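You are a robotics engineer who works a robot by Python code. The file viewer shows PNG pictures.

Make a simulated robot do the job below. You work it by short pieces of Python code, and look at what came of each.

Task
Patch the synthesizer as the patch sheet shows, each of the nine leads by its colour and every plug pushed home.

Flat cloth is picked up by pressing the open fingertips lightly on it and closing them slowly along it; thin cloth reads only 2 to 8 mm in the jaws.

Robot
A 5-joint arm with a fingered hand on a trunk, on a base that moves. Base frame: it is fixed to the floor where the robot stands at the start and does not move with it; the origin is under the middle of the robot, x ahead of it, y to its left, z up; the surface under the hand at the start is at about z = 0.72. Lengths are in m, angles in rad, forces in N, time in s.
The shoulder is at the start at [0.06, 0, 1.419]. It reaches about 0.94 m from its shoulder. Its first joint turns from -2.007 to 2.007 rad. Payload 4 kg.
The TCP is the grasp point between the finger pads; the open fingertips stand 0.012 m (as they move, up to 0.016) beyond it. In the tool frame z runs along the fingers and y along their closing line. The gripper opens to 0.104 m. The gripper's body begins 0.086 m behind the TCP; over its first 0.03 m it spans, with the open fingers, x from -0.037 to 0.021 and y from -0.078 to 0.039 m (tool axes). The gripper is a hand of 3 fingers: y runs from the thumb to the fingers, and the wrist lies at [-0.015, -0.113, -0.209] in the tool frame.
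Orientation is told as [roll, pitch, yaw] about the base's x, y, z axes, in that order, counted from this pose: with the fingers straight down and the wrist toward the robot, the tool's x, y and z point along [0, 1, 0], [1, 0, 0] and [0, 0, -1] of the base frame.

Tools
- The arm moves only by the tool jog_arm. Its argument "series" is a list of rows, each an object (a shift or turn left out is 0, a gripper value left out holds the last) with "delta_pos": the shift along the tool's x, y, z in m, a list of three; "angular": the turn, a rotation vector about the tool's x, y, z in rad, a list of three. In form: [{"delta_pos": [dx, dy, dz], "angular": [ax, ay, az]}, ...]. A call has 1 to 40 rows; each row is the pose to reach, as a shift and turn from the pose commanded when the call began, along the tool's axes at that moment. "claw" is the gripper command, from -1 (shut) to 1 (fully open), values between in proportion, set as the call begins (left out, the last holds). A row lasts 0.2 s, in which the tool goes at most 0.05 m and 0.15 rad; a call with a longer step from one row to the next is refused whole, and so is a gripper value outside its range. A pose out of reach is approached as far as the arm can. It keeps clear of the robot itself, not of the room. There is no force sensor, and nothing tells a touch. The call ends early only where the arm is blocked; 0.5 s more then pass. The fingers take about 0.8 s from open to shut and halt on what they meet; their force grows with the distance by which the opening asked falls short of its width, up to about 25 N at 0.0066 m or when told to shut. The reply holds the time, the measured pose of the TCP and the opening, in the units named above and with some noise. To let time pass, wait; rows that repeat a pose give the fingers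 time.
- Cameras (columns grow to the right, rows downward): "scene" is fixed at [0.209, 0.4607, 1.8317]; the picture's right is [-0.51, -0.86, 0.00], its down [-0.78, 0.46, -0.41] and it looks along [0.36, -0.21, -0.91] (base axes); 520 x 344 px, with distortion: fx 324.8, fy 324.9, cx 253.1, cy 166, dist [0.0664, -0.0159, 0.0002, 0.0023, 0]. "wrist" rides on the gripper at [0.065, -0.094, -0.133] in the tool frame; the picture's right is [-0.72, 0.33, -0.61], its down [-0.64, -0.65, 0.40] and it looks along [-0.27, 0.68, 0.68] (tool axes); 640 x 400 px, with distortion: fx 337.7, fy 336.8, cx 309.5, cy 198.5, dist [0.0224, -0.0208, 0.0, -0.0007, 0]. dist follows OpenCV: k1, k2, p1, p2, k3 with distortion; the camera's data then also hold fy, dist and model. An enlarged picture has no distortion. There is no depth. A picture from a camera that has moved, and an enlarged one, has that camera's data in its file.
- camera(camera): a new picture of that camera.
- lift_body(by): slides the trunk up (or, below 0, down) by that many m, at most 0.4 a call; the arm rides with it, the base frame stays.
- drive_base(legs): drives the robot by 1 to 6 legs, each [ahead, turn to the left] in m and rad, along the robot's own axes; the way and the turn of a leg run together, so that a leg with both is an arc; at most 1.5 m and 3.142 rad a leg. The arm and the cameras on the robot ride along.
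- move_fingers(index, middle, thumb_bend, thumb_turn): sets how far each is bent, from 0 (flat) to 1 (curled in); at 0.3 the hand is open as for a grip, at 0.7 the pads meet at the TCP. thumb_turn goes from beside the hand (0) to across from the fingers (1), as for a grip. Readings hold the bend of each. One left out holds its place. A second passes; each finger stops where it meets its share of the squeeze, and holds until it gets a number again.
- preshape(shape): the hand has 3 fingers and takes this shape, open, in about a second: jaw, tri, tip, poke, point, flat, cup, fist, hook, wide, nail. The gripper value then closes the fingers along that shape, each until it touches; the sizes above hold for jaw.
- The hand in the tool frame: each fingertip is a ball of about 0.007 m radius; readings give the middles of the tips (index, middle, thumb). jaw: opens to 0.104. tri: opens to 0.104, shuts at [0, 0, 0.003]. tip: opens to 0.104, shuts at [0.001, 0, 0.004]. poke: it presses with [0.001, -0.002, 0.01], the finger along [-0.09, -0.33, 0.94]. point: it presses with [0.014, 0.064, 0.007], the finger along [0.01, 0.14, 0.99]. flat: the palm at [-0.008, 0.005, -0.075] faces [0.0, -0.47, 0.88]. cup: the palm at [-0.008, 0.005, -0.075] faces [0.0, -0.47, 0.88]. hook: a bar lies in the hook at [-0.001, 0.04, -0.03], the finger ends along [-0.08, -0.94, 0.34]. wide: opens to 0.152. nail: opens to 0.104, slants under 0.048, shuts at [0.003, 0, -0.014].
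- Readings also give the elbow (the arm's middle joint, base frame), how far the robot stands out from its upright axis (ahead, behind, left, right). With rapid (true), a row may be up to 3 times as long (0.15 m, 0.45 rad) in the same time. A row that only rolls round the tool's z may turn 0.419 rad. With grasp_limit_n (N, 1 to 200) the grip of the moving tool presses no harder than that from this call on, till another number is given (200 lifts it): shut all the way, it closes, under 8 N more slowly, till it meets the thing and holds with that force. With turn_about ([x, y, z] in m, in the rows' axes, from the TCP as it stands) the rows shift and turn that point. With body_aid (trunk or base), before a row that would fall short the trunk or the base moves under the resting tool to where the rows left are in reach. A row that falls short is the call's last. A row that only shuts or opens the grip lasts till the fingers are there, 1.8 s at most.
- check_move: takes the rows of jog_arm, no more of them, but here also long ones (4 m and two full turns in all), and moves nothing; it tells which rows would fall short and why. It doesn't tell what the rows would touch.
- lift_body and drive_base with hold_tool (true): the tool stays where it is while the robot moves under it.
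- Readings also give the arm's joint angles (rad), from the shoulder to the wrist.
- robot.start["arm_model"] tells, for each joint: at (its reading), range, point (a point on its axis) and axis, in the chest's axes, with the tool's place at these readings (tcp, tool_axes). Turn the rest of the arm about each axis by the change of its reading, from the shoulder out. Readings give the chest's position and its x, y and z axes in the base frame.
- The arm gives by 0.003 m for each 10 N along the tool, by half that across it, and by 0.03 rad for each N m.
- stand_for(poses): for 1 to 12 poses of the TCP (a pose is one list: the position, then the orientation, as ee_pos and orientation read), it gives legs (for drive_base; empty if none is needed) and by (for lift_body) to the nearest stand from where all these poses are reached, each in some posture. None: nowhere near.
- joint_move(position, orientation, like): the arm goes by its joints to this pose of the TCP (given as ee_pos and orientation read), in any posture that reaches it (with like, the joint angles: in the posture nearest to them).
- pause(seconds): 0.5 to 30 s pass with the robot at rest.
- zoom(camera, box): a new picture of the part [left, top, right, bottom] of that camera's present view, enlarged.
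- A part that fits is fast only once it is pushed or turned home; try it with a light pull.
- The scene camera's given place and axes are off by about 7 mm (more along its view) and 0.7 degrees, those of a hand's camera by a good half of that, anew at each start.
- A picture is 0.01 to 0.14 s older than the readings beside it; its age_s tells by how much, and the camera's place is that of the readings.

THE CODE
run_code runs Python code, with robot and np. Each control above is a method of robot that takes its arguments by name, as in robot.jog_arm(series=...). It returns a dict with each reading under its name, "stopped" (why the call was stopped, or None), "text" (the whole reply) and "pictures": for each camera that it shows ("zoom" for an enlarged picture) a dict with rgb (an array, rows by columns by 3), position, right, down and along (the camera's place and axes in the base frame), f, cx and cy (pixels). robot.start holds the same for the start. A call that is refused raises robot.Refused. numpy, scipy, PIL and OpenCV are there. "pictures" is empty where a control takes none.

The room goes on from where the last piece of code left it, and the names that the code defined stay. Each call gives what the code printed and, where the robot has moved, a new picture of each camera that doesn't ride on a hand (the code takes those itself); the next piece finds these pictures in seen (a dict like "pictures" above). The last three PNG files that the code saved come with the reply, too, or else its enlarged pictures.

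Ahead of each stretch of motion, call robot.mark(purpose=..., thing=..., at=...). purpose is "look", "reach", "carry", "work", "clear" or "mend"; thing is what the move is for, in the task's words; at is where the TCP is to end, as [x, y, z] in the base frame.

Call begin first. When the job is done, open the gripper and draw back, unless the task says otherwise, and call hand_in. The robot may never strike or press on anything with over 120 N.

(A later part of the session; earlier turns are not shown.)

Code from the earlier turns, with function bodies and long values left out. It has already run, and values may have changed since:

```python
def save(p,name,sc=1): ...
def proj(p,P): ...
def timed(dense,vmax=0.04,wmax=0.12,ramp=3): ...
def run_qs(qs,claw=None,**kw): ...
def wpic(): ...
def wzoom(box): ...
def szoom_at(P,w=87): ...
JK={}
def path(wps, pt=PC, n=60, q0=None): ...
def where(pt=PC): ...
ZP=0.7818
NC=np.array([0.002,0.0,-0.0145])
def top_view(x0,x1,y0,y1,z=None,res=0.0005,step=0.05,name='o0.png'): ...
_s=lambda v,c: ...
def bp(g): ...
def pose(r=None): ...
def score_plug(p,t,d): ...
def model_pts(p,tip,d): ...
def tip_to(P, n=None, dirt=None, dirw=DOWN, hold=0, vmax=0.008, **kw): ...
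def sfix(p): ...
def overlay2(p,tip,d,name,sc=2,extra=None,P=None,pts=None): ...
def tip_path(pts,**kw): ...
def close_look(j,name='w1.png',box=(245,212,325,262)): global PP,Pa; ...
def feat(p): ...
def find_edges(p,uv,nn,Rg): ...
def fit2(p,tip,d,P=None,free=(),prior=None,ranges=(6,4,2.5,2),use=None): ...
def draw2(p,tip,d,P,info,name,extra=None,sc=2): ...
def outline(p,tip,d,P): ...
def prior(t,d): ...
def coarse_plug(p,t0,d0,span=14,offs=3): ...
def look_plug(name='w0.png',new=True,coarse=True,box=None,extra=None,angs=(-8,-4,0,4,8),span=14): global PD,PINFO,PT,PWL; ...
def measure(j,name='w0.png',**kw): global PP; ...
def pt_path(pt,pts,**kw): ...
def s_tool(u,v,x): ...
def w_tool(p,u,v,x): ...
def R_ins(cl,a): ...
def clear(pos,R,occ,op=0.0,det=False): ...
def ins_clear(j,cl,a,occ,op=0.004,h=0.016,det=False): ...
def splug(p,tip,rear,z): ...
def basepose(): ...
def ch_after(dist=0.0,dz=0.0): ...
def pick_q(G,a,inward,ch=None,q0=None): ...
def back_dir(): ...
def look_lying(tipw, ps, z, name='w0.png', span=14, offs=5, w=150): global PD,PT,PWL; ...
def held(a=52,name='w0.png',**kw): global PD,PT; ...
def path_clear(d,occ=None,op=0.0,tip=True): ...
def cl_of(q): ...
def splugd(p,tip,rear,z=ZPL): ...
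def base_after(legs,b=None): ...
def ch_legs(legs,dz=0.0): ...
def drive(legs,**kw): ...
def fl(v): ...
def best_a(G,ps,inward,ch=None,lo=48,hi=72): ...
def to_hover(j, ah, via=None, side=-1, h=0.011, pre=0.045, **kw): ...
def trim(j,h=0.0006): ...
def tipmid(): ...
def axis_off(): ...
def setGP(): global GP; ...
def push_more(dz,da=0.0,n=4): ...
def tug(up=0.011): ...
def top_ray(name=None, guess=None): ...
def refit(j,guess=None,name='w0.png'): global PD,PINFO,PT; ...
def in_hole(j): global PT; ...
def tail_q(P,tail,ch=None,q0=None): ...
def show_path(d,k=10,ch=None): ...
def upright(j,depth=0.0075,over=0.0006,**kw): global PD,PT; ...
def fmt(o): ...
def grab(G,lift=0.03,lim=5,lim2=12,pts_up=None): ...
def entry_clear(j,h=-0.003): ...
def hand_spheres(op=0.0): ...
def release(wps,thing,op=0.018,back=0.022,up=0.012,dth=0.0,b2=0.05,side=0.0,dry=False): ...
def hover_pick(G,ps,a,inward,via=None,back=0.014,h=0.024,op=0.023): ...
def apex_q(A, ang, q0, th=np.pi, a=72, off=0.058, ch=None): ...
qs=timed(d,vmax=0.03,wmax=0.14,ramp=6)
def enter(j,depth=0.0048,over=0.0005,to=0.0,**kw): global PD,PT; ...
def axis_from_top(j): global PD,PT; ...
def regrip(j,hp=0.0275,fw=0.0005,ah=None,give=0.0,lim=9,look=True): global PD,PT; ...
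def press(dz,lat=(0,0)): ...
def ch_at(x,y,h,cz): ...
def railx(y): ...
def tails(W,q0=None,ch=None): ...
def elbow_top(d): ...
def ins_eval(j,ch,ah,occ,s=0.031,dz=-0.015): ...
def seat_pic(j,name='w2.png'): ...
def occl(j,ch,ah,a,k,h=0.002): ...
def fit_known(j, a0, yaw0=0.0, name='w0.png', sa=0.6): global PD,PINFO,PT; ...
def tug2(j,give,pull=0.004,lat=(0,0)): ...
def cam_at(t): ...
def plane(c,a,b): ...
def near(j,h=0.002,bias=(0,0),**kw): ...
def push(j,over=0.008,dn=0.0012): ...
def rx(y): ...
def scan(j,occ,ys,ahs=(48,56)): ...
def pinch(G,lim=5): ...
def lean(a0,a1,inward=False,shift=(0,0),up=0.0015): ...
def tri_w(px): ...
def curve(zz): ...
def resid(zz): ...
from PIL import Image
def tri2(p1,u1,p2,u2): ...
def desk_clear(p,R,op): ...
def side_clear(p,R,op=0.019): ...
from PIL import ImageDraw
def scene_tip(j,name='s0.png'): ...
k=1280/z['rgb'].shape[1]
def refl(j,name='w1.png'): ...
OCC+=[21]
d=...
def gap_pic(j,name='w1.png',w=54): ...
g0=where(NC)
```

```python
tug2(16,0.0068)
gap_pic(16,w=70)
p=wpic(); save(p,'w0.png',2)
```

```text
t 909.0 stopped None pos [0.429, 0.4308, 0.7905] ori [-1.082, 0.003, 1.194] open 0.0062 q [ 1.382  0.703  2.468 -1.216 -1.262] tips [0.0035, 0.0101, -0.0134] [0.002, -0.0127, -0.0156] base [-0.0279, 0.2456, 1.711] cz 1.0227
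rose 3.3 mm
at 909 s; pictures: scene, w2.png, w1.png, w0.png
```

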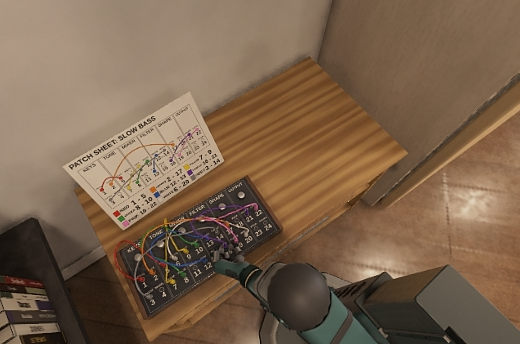

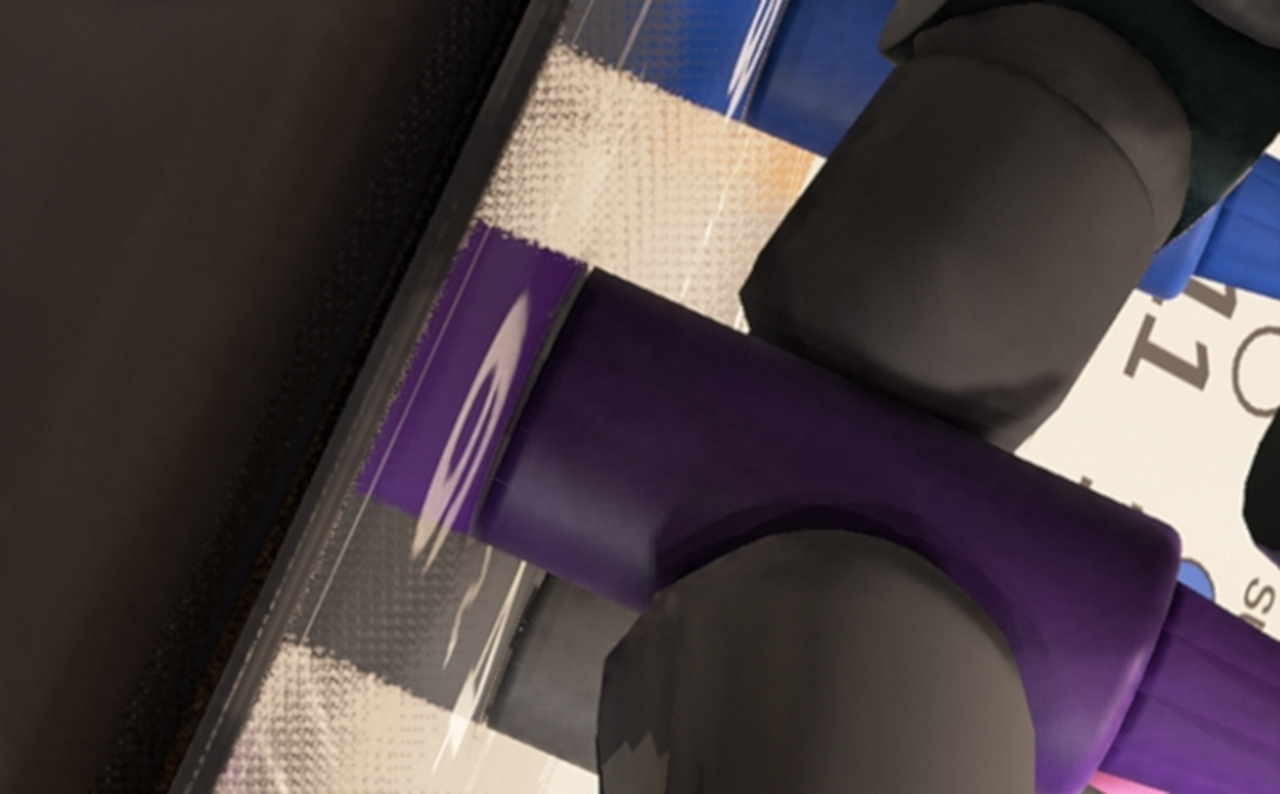

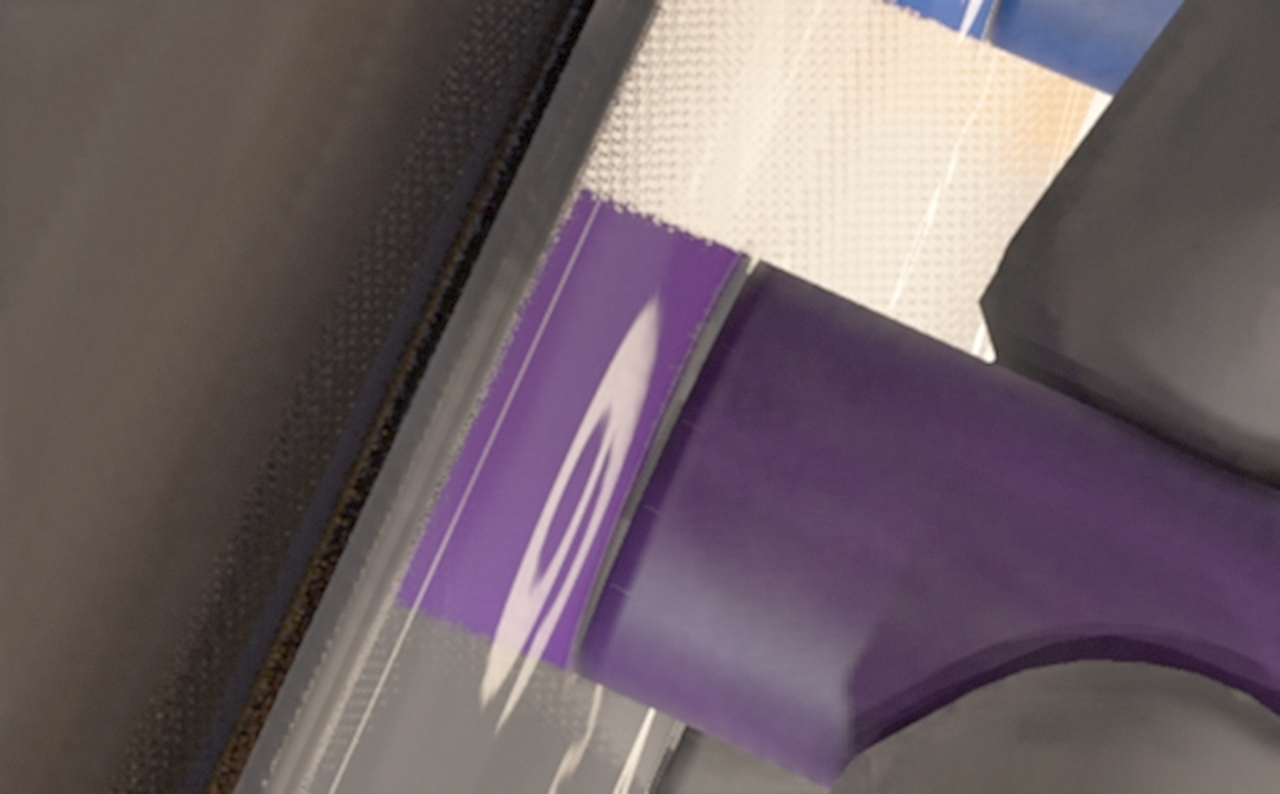

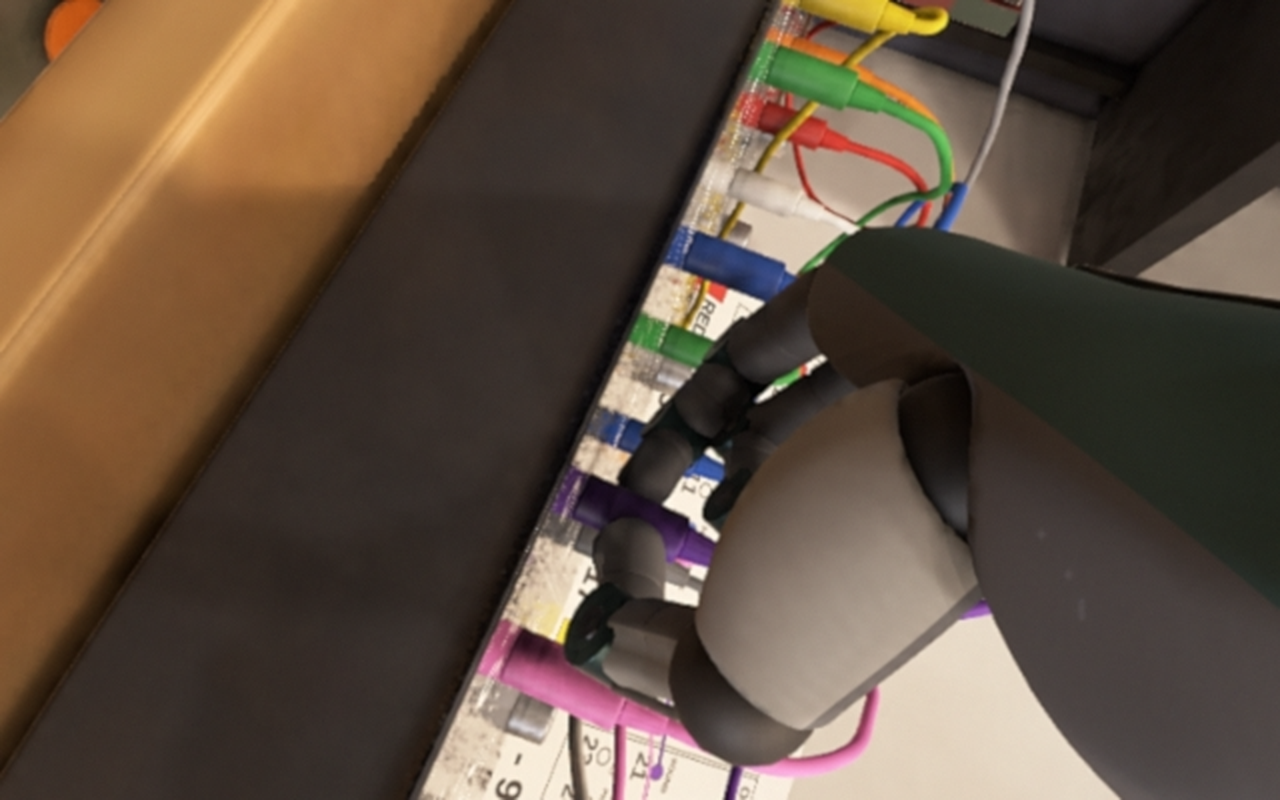

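```python
OCC+=[16]
def feet(js,name):
    p=wpic(); tiles=[]
    for j in js:
        u,v=proj(p,JK[j]+[0,0,0.006])[0]; dist=np.linalg.norm(JK[j]-np.array(p['position'])); w=max(24,337*0.045/dist); h=w*400/640
        if not(0<u<640 and 0<v<400): print('out of view',j); continue
        l=np.clip(u-w/2,0,640-w); t=np.clip(v-h/2,0,400-h); z=wzoom([l,t,l+w,t+h])
        a=np.array(Image.fromarray(z['rgb']).resize((420,262),Image.BICUBIC))/255.; im=Image.fromarray((a**0.7*255).astype(np.uint8)); dr=ImageDraw.Draw(im); dr.text((5,5),str(j),fill='cyan')
        k=420/z['rgb'].shape[1]; u_,v_=(proj(z,JK[j])[0]+.5)*k-.5; dr.ellipse([u_-2,v_-2,u_+2,v_+2],fill='magenta'); tiles.append(np.array(im))
    while len(tiles)%3: tiles.append(np.zeros_like(tiles[0]))
    Image.fromarray(np.vstack([np.hstack(tiles[i:i+3]) for i in range(0,len(tiles),3)])).save(name)
feet([7,8,2,5,6,12,10,13,19],'w0.png')
```

```text
out of view 7
at 909 s; pictures: w0.png
```

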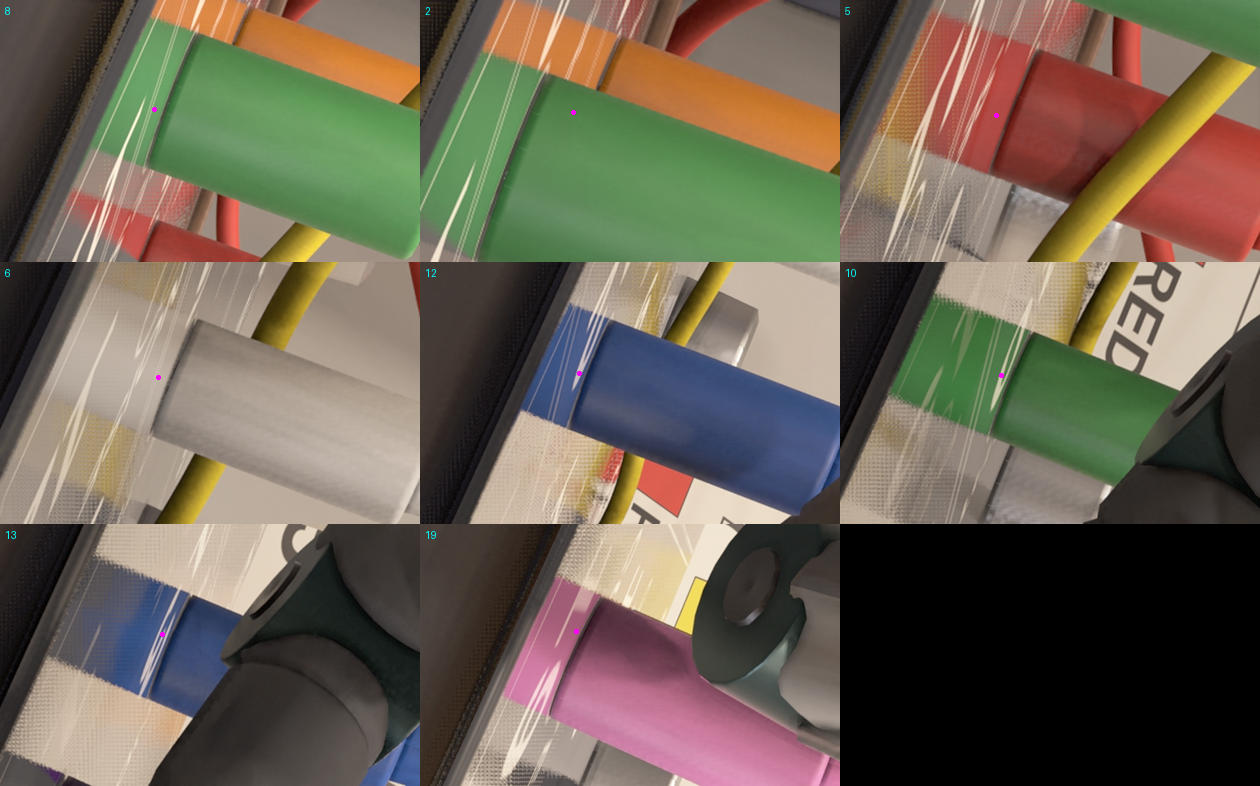

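```python
W_=[(np.array([0.385,0.425,0.885]),2.55,-1.2)]
ok=None
for kw in (dict(back=0.014,up=0.014,dth=0.06,b2=0.03),dict(back=0.012,up=0.014,dth=0.09,b2=0.024),dict(back=0.008,up=0.018,dth=0.1,b2=0.018)):
    try:
        release(W_,'purple lead',dry=True,**kw); ok=kw; break
    except Exception as e: print(kw,e)
print(ok)
if ok:
    release(W_,'purple lead',**ok)
    p=wpic(); save(p,'w1.png',2)
    feet([1,3,7,9,16,17,20,21,22],'w0.png')
```

```text
least room {12: 10.1, 19: 9.4, 16: 0.2, 'panel': 6.3}
{'back': 0.014, 'up': 0.014, 'dth': 0.06, 'b2': 0.03}
least room {12: 10.1, 19: 9.4, 16: 0.2, 'panel': 6.3}
t 911.8 stopped None pos [0.3962, 0.418, 0.8753] ori [-0.584, 0.344, 1.236] open 0.0177 q [ 1.386  0.182  2.325  0.045 -1.197] tips [0.0022, 0.0168, -0.0128] [0.0019, -0.0171, -0.0147] base [-0.0279, 0.2456, 1.711] cz 1.0228
out of view 3
out of view 22
at 912 s; pictures: scene, w1.png, w0.png
```

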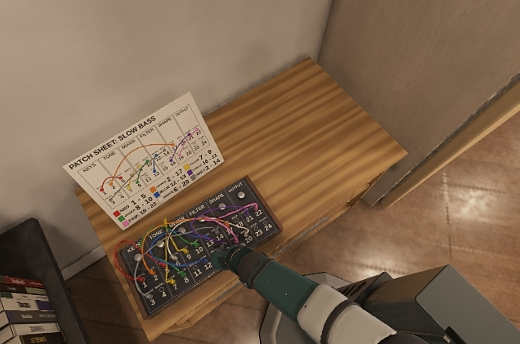

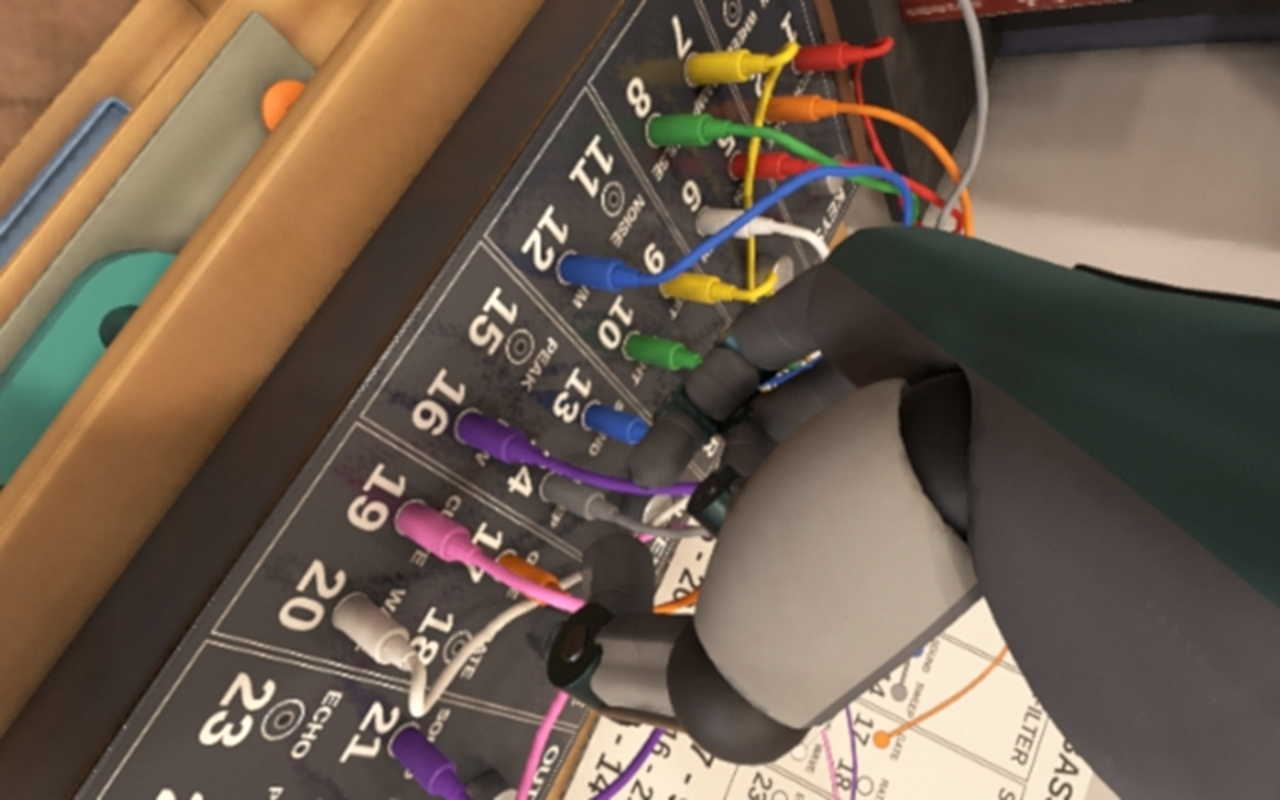

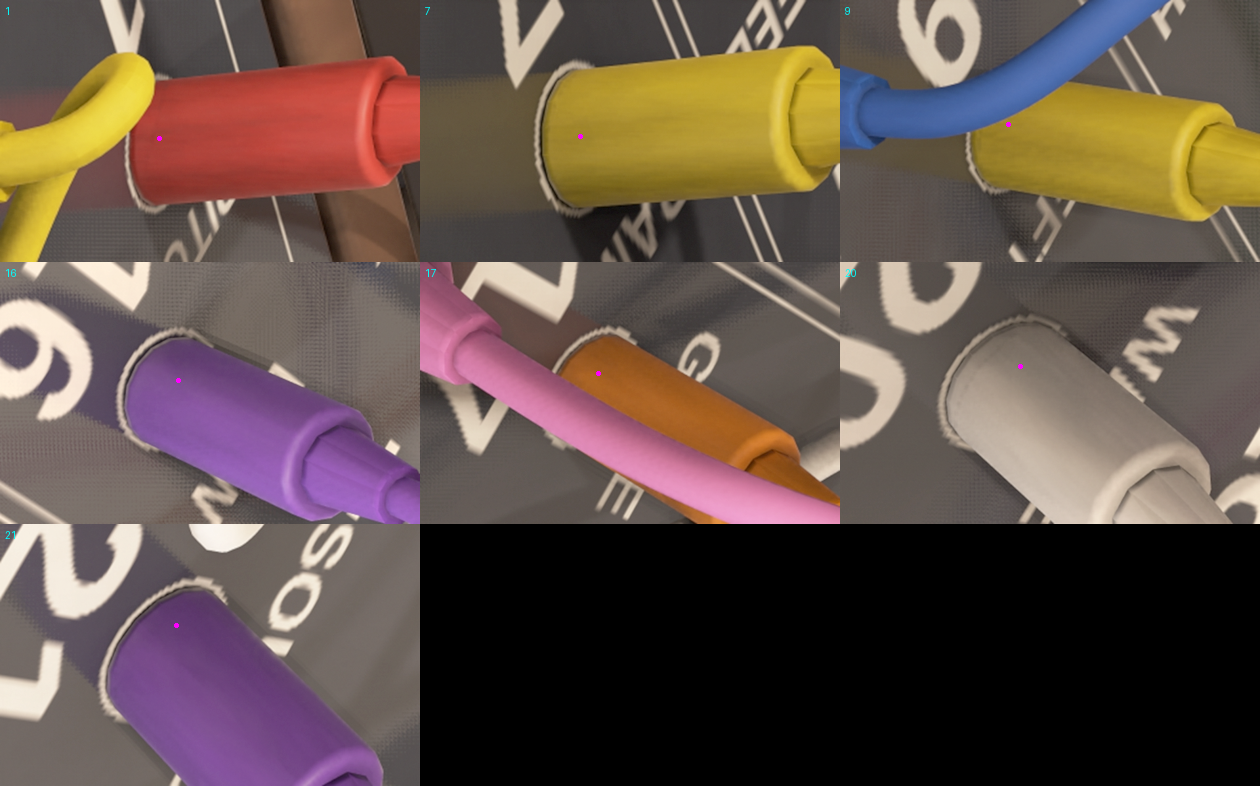

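```python
robot.mark(purpose='clear',thing='synthesizer',at=[0.39,0.14,1.02])
d=path([(np.array([0.375,0.33,0.95]),2.75,-1.15),(np.array([0.39,0.14,1.03]),2.95,-1.1)],pt=NC)
qs=timed(d); k=max(3,len(qs)//2)
run_qs(qs[:k])
feet([22,21,20],'w0.png')
run_qs(qs[k:],claw=1.0)
im=top_view(0.34,0.92,0.20,0.80,z=ZP,res=0.0005)
tiles=[]
for j in (3,1,22,16):
    z=szoom_at(JK[j]+[0,0,0.012],w=22); tiles.append(np.array(Image.fromarray(z['rgb']).resize((520,344))))
Image.fromarray(np.vstack([np.hstack(tiles[:2]),np.hstack(tiles[2:])])).save('s0.png')
```

```text
Traceback (most recent call last):
  File "code361", line 2, in <module>
    d=path([(np.array([0.375,0.33,0.95]),2.75,-1.15),(np.array([0.39,0.14,1.03]),2.95,-1.1)],pt=NC)
  File "code17", line 48, in path
    if e>1e-3 or (q<LO).any() or (q>HI).any(): raise RuntimeError('path %.4f %s %s'%(e,np.round(x,3),np.round(q,3)))
                                               ^^^^^^^^^^^^^^^^^^^^^^^^^^^^^^^^^^^^^^^^^^^^^^^^^^^^^^^^^^^^^^^^^^^^^
RuntimeError: path 0.0018 [ 0.384  0.178  1.018  2.925 -1.107] [ 1.955  0.119  1.878  0.928 -1.107]
at 912 s; pictures: none, as the robot has not moved
```

```python
robot.mark(purpose='clear',thing='synthesizer',at=[0.37,0.21,1.04])
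d=path([(np.array([0.372,0.34,0.95]),2.75,-1.15),(np.array([0.365,0.215,1.05]),2.9,-1.1)],pt=NC)
qs=timed(d); k=max(3,len(qs)//2)
run_qs(qs[:k])
feet([22,21,20],'w0.png')
run_qs(qs[k:],claw=1.0)
im=top_view(0.34,0.92,0.20,0.80,z=ZP,res=0.0005)
tiles=[]
for j in (3,1,22,16):
    z=szoom_at(JK[j]+[0,0,0.012],w=22); tiles.append(np.array(Image.fromarray(z['rgb']).resize((520,344))))
Image.fromarray(np.vstack([np.hstack(tiles[:2]),np.hstack(tiles[2:])])).save('s0.png')
```

```text
t 913.6 stopped None pos [0.3735, 0.326, 0.9464] ori [-0.395, 0.45, 1.067] open 0.0177 q [ 1.588  0.019  2.208  0.527 -1.154] tips [0.0022, 0.0168, -0.0128] [0.0019, -0.0171, -0.0147] base [-0.0279, 0.2456, 1.711] cz 1.0228
t 915.1 stopped None pos [0.3624, 0.2073, 1.0339] ori [-0.248, 0.521, 0.782] open 0.0974 q [ 1.885 -0.003  1.943  0.96  -1.096] tips [-0.0006, 0.0588, 0.0026] [0.0001, -0.0588, 0.0013] base [-0.0279, 0.2456, 1.711] cz 1.0228
at 922 s; pictures: scene, w0.png, o0.png, s0.png
```

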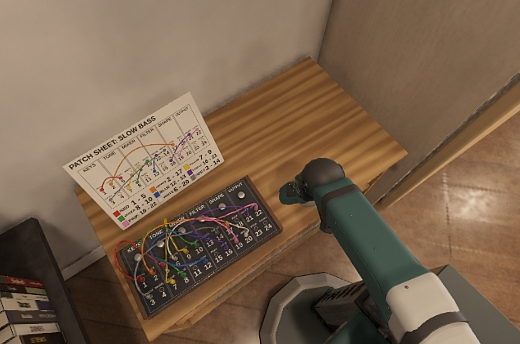

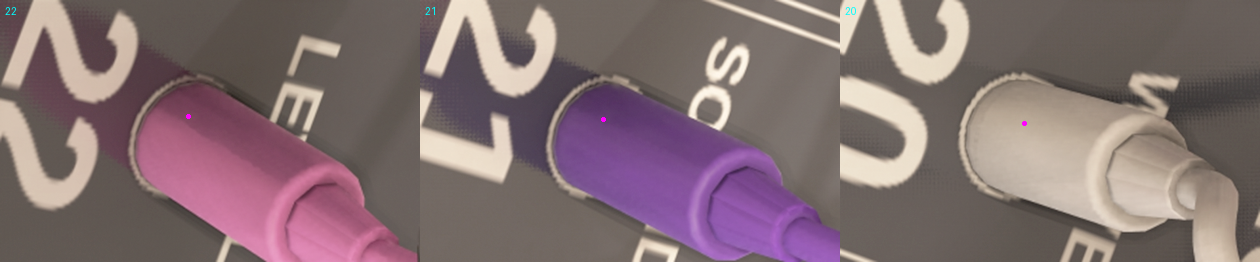

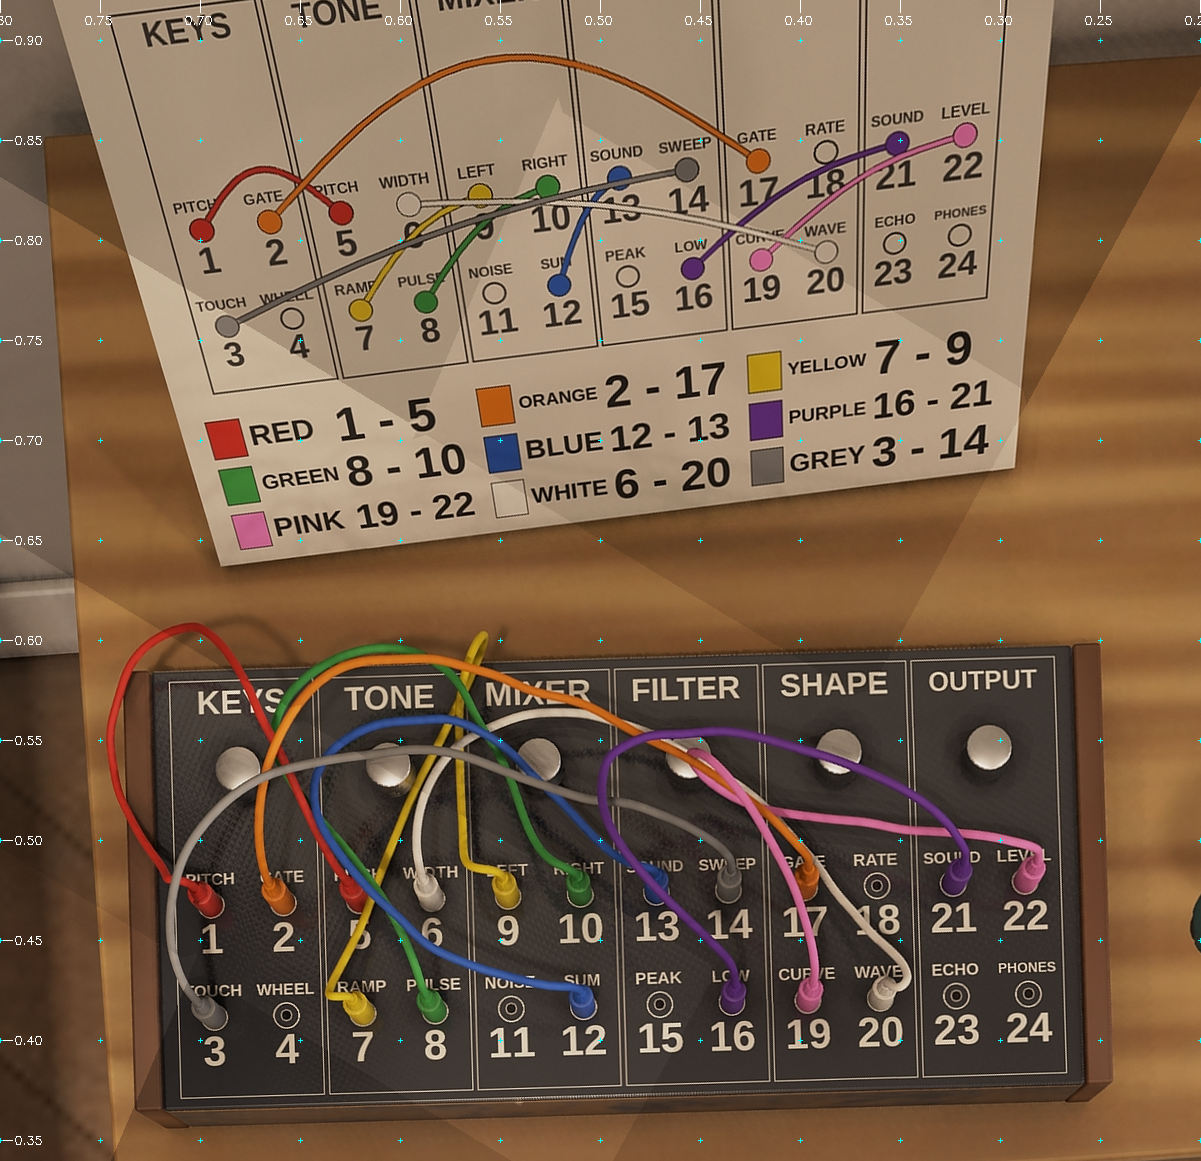

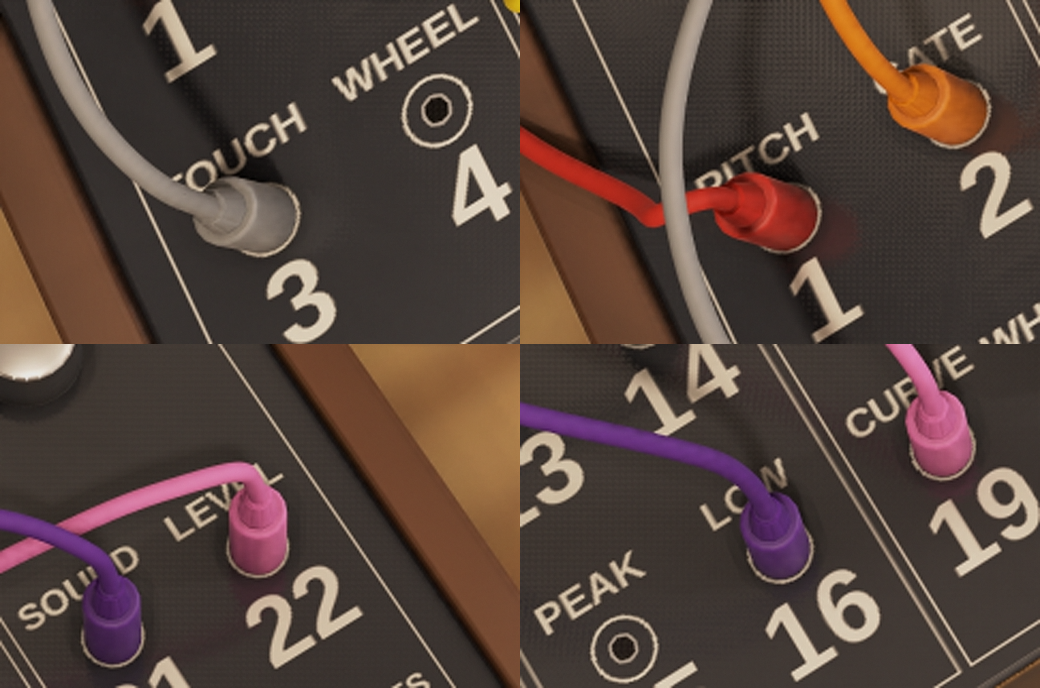

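Request:
hand_in()

```text
Handed in.
```

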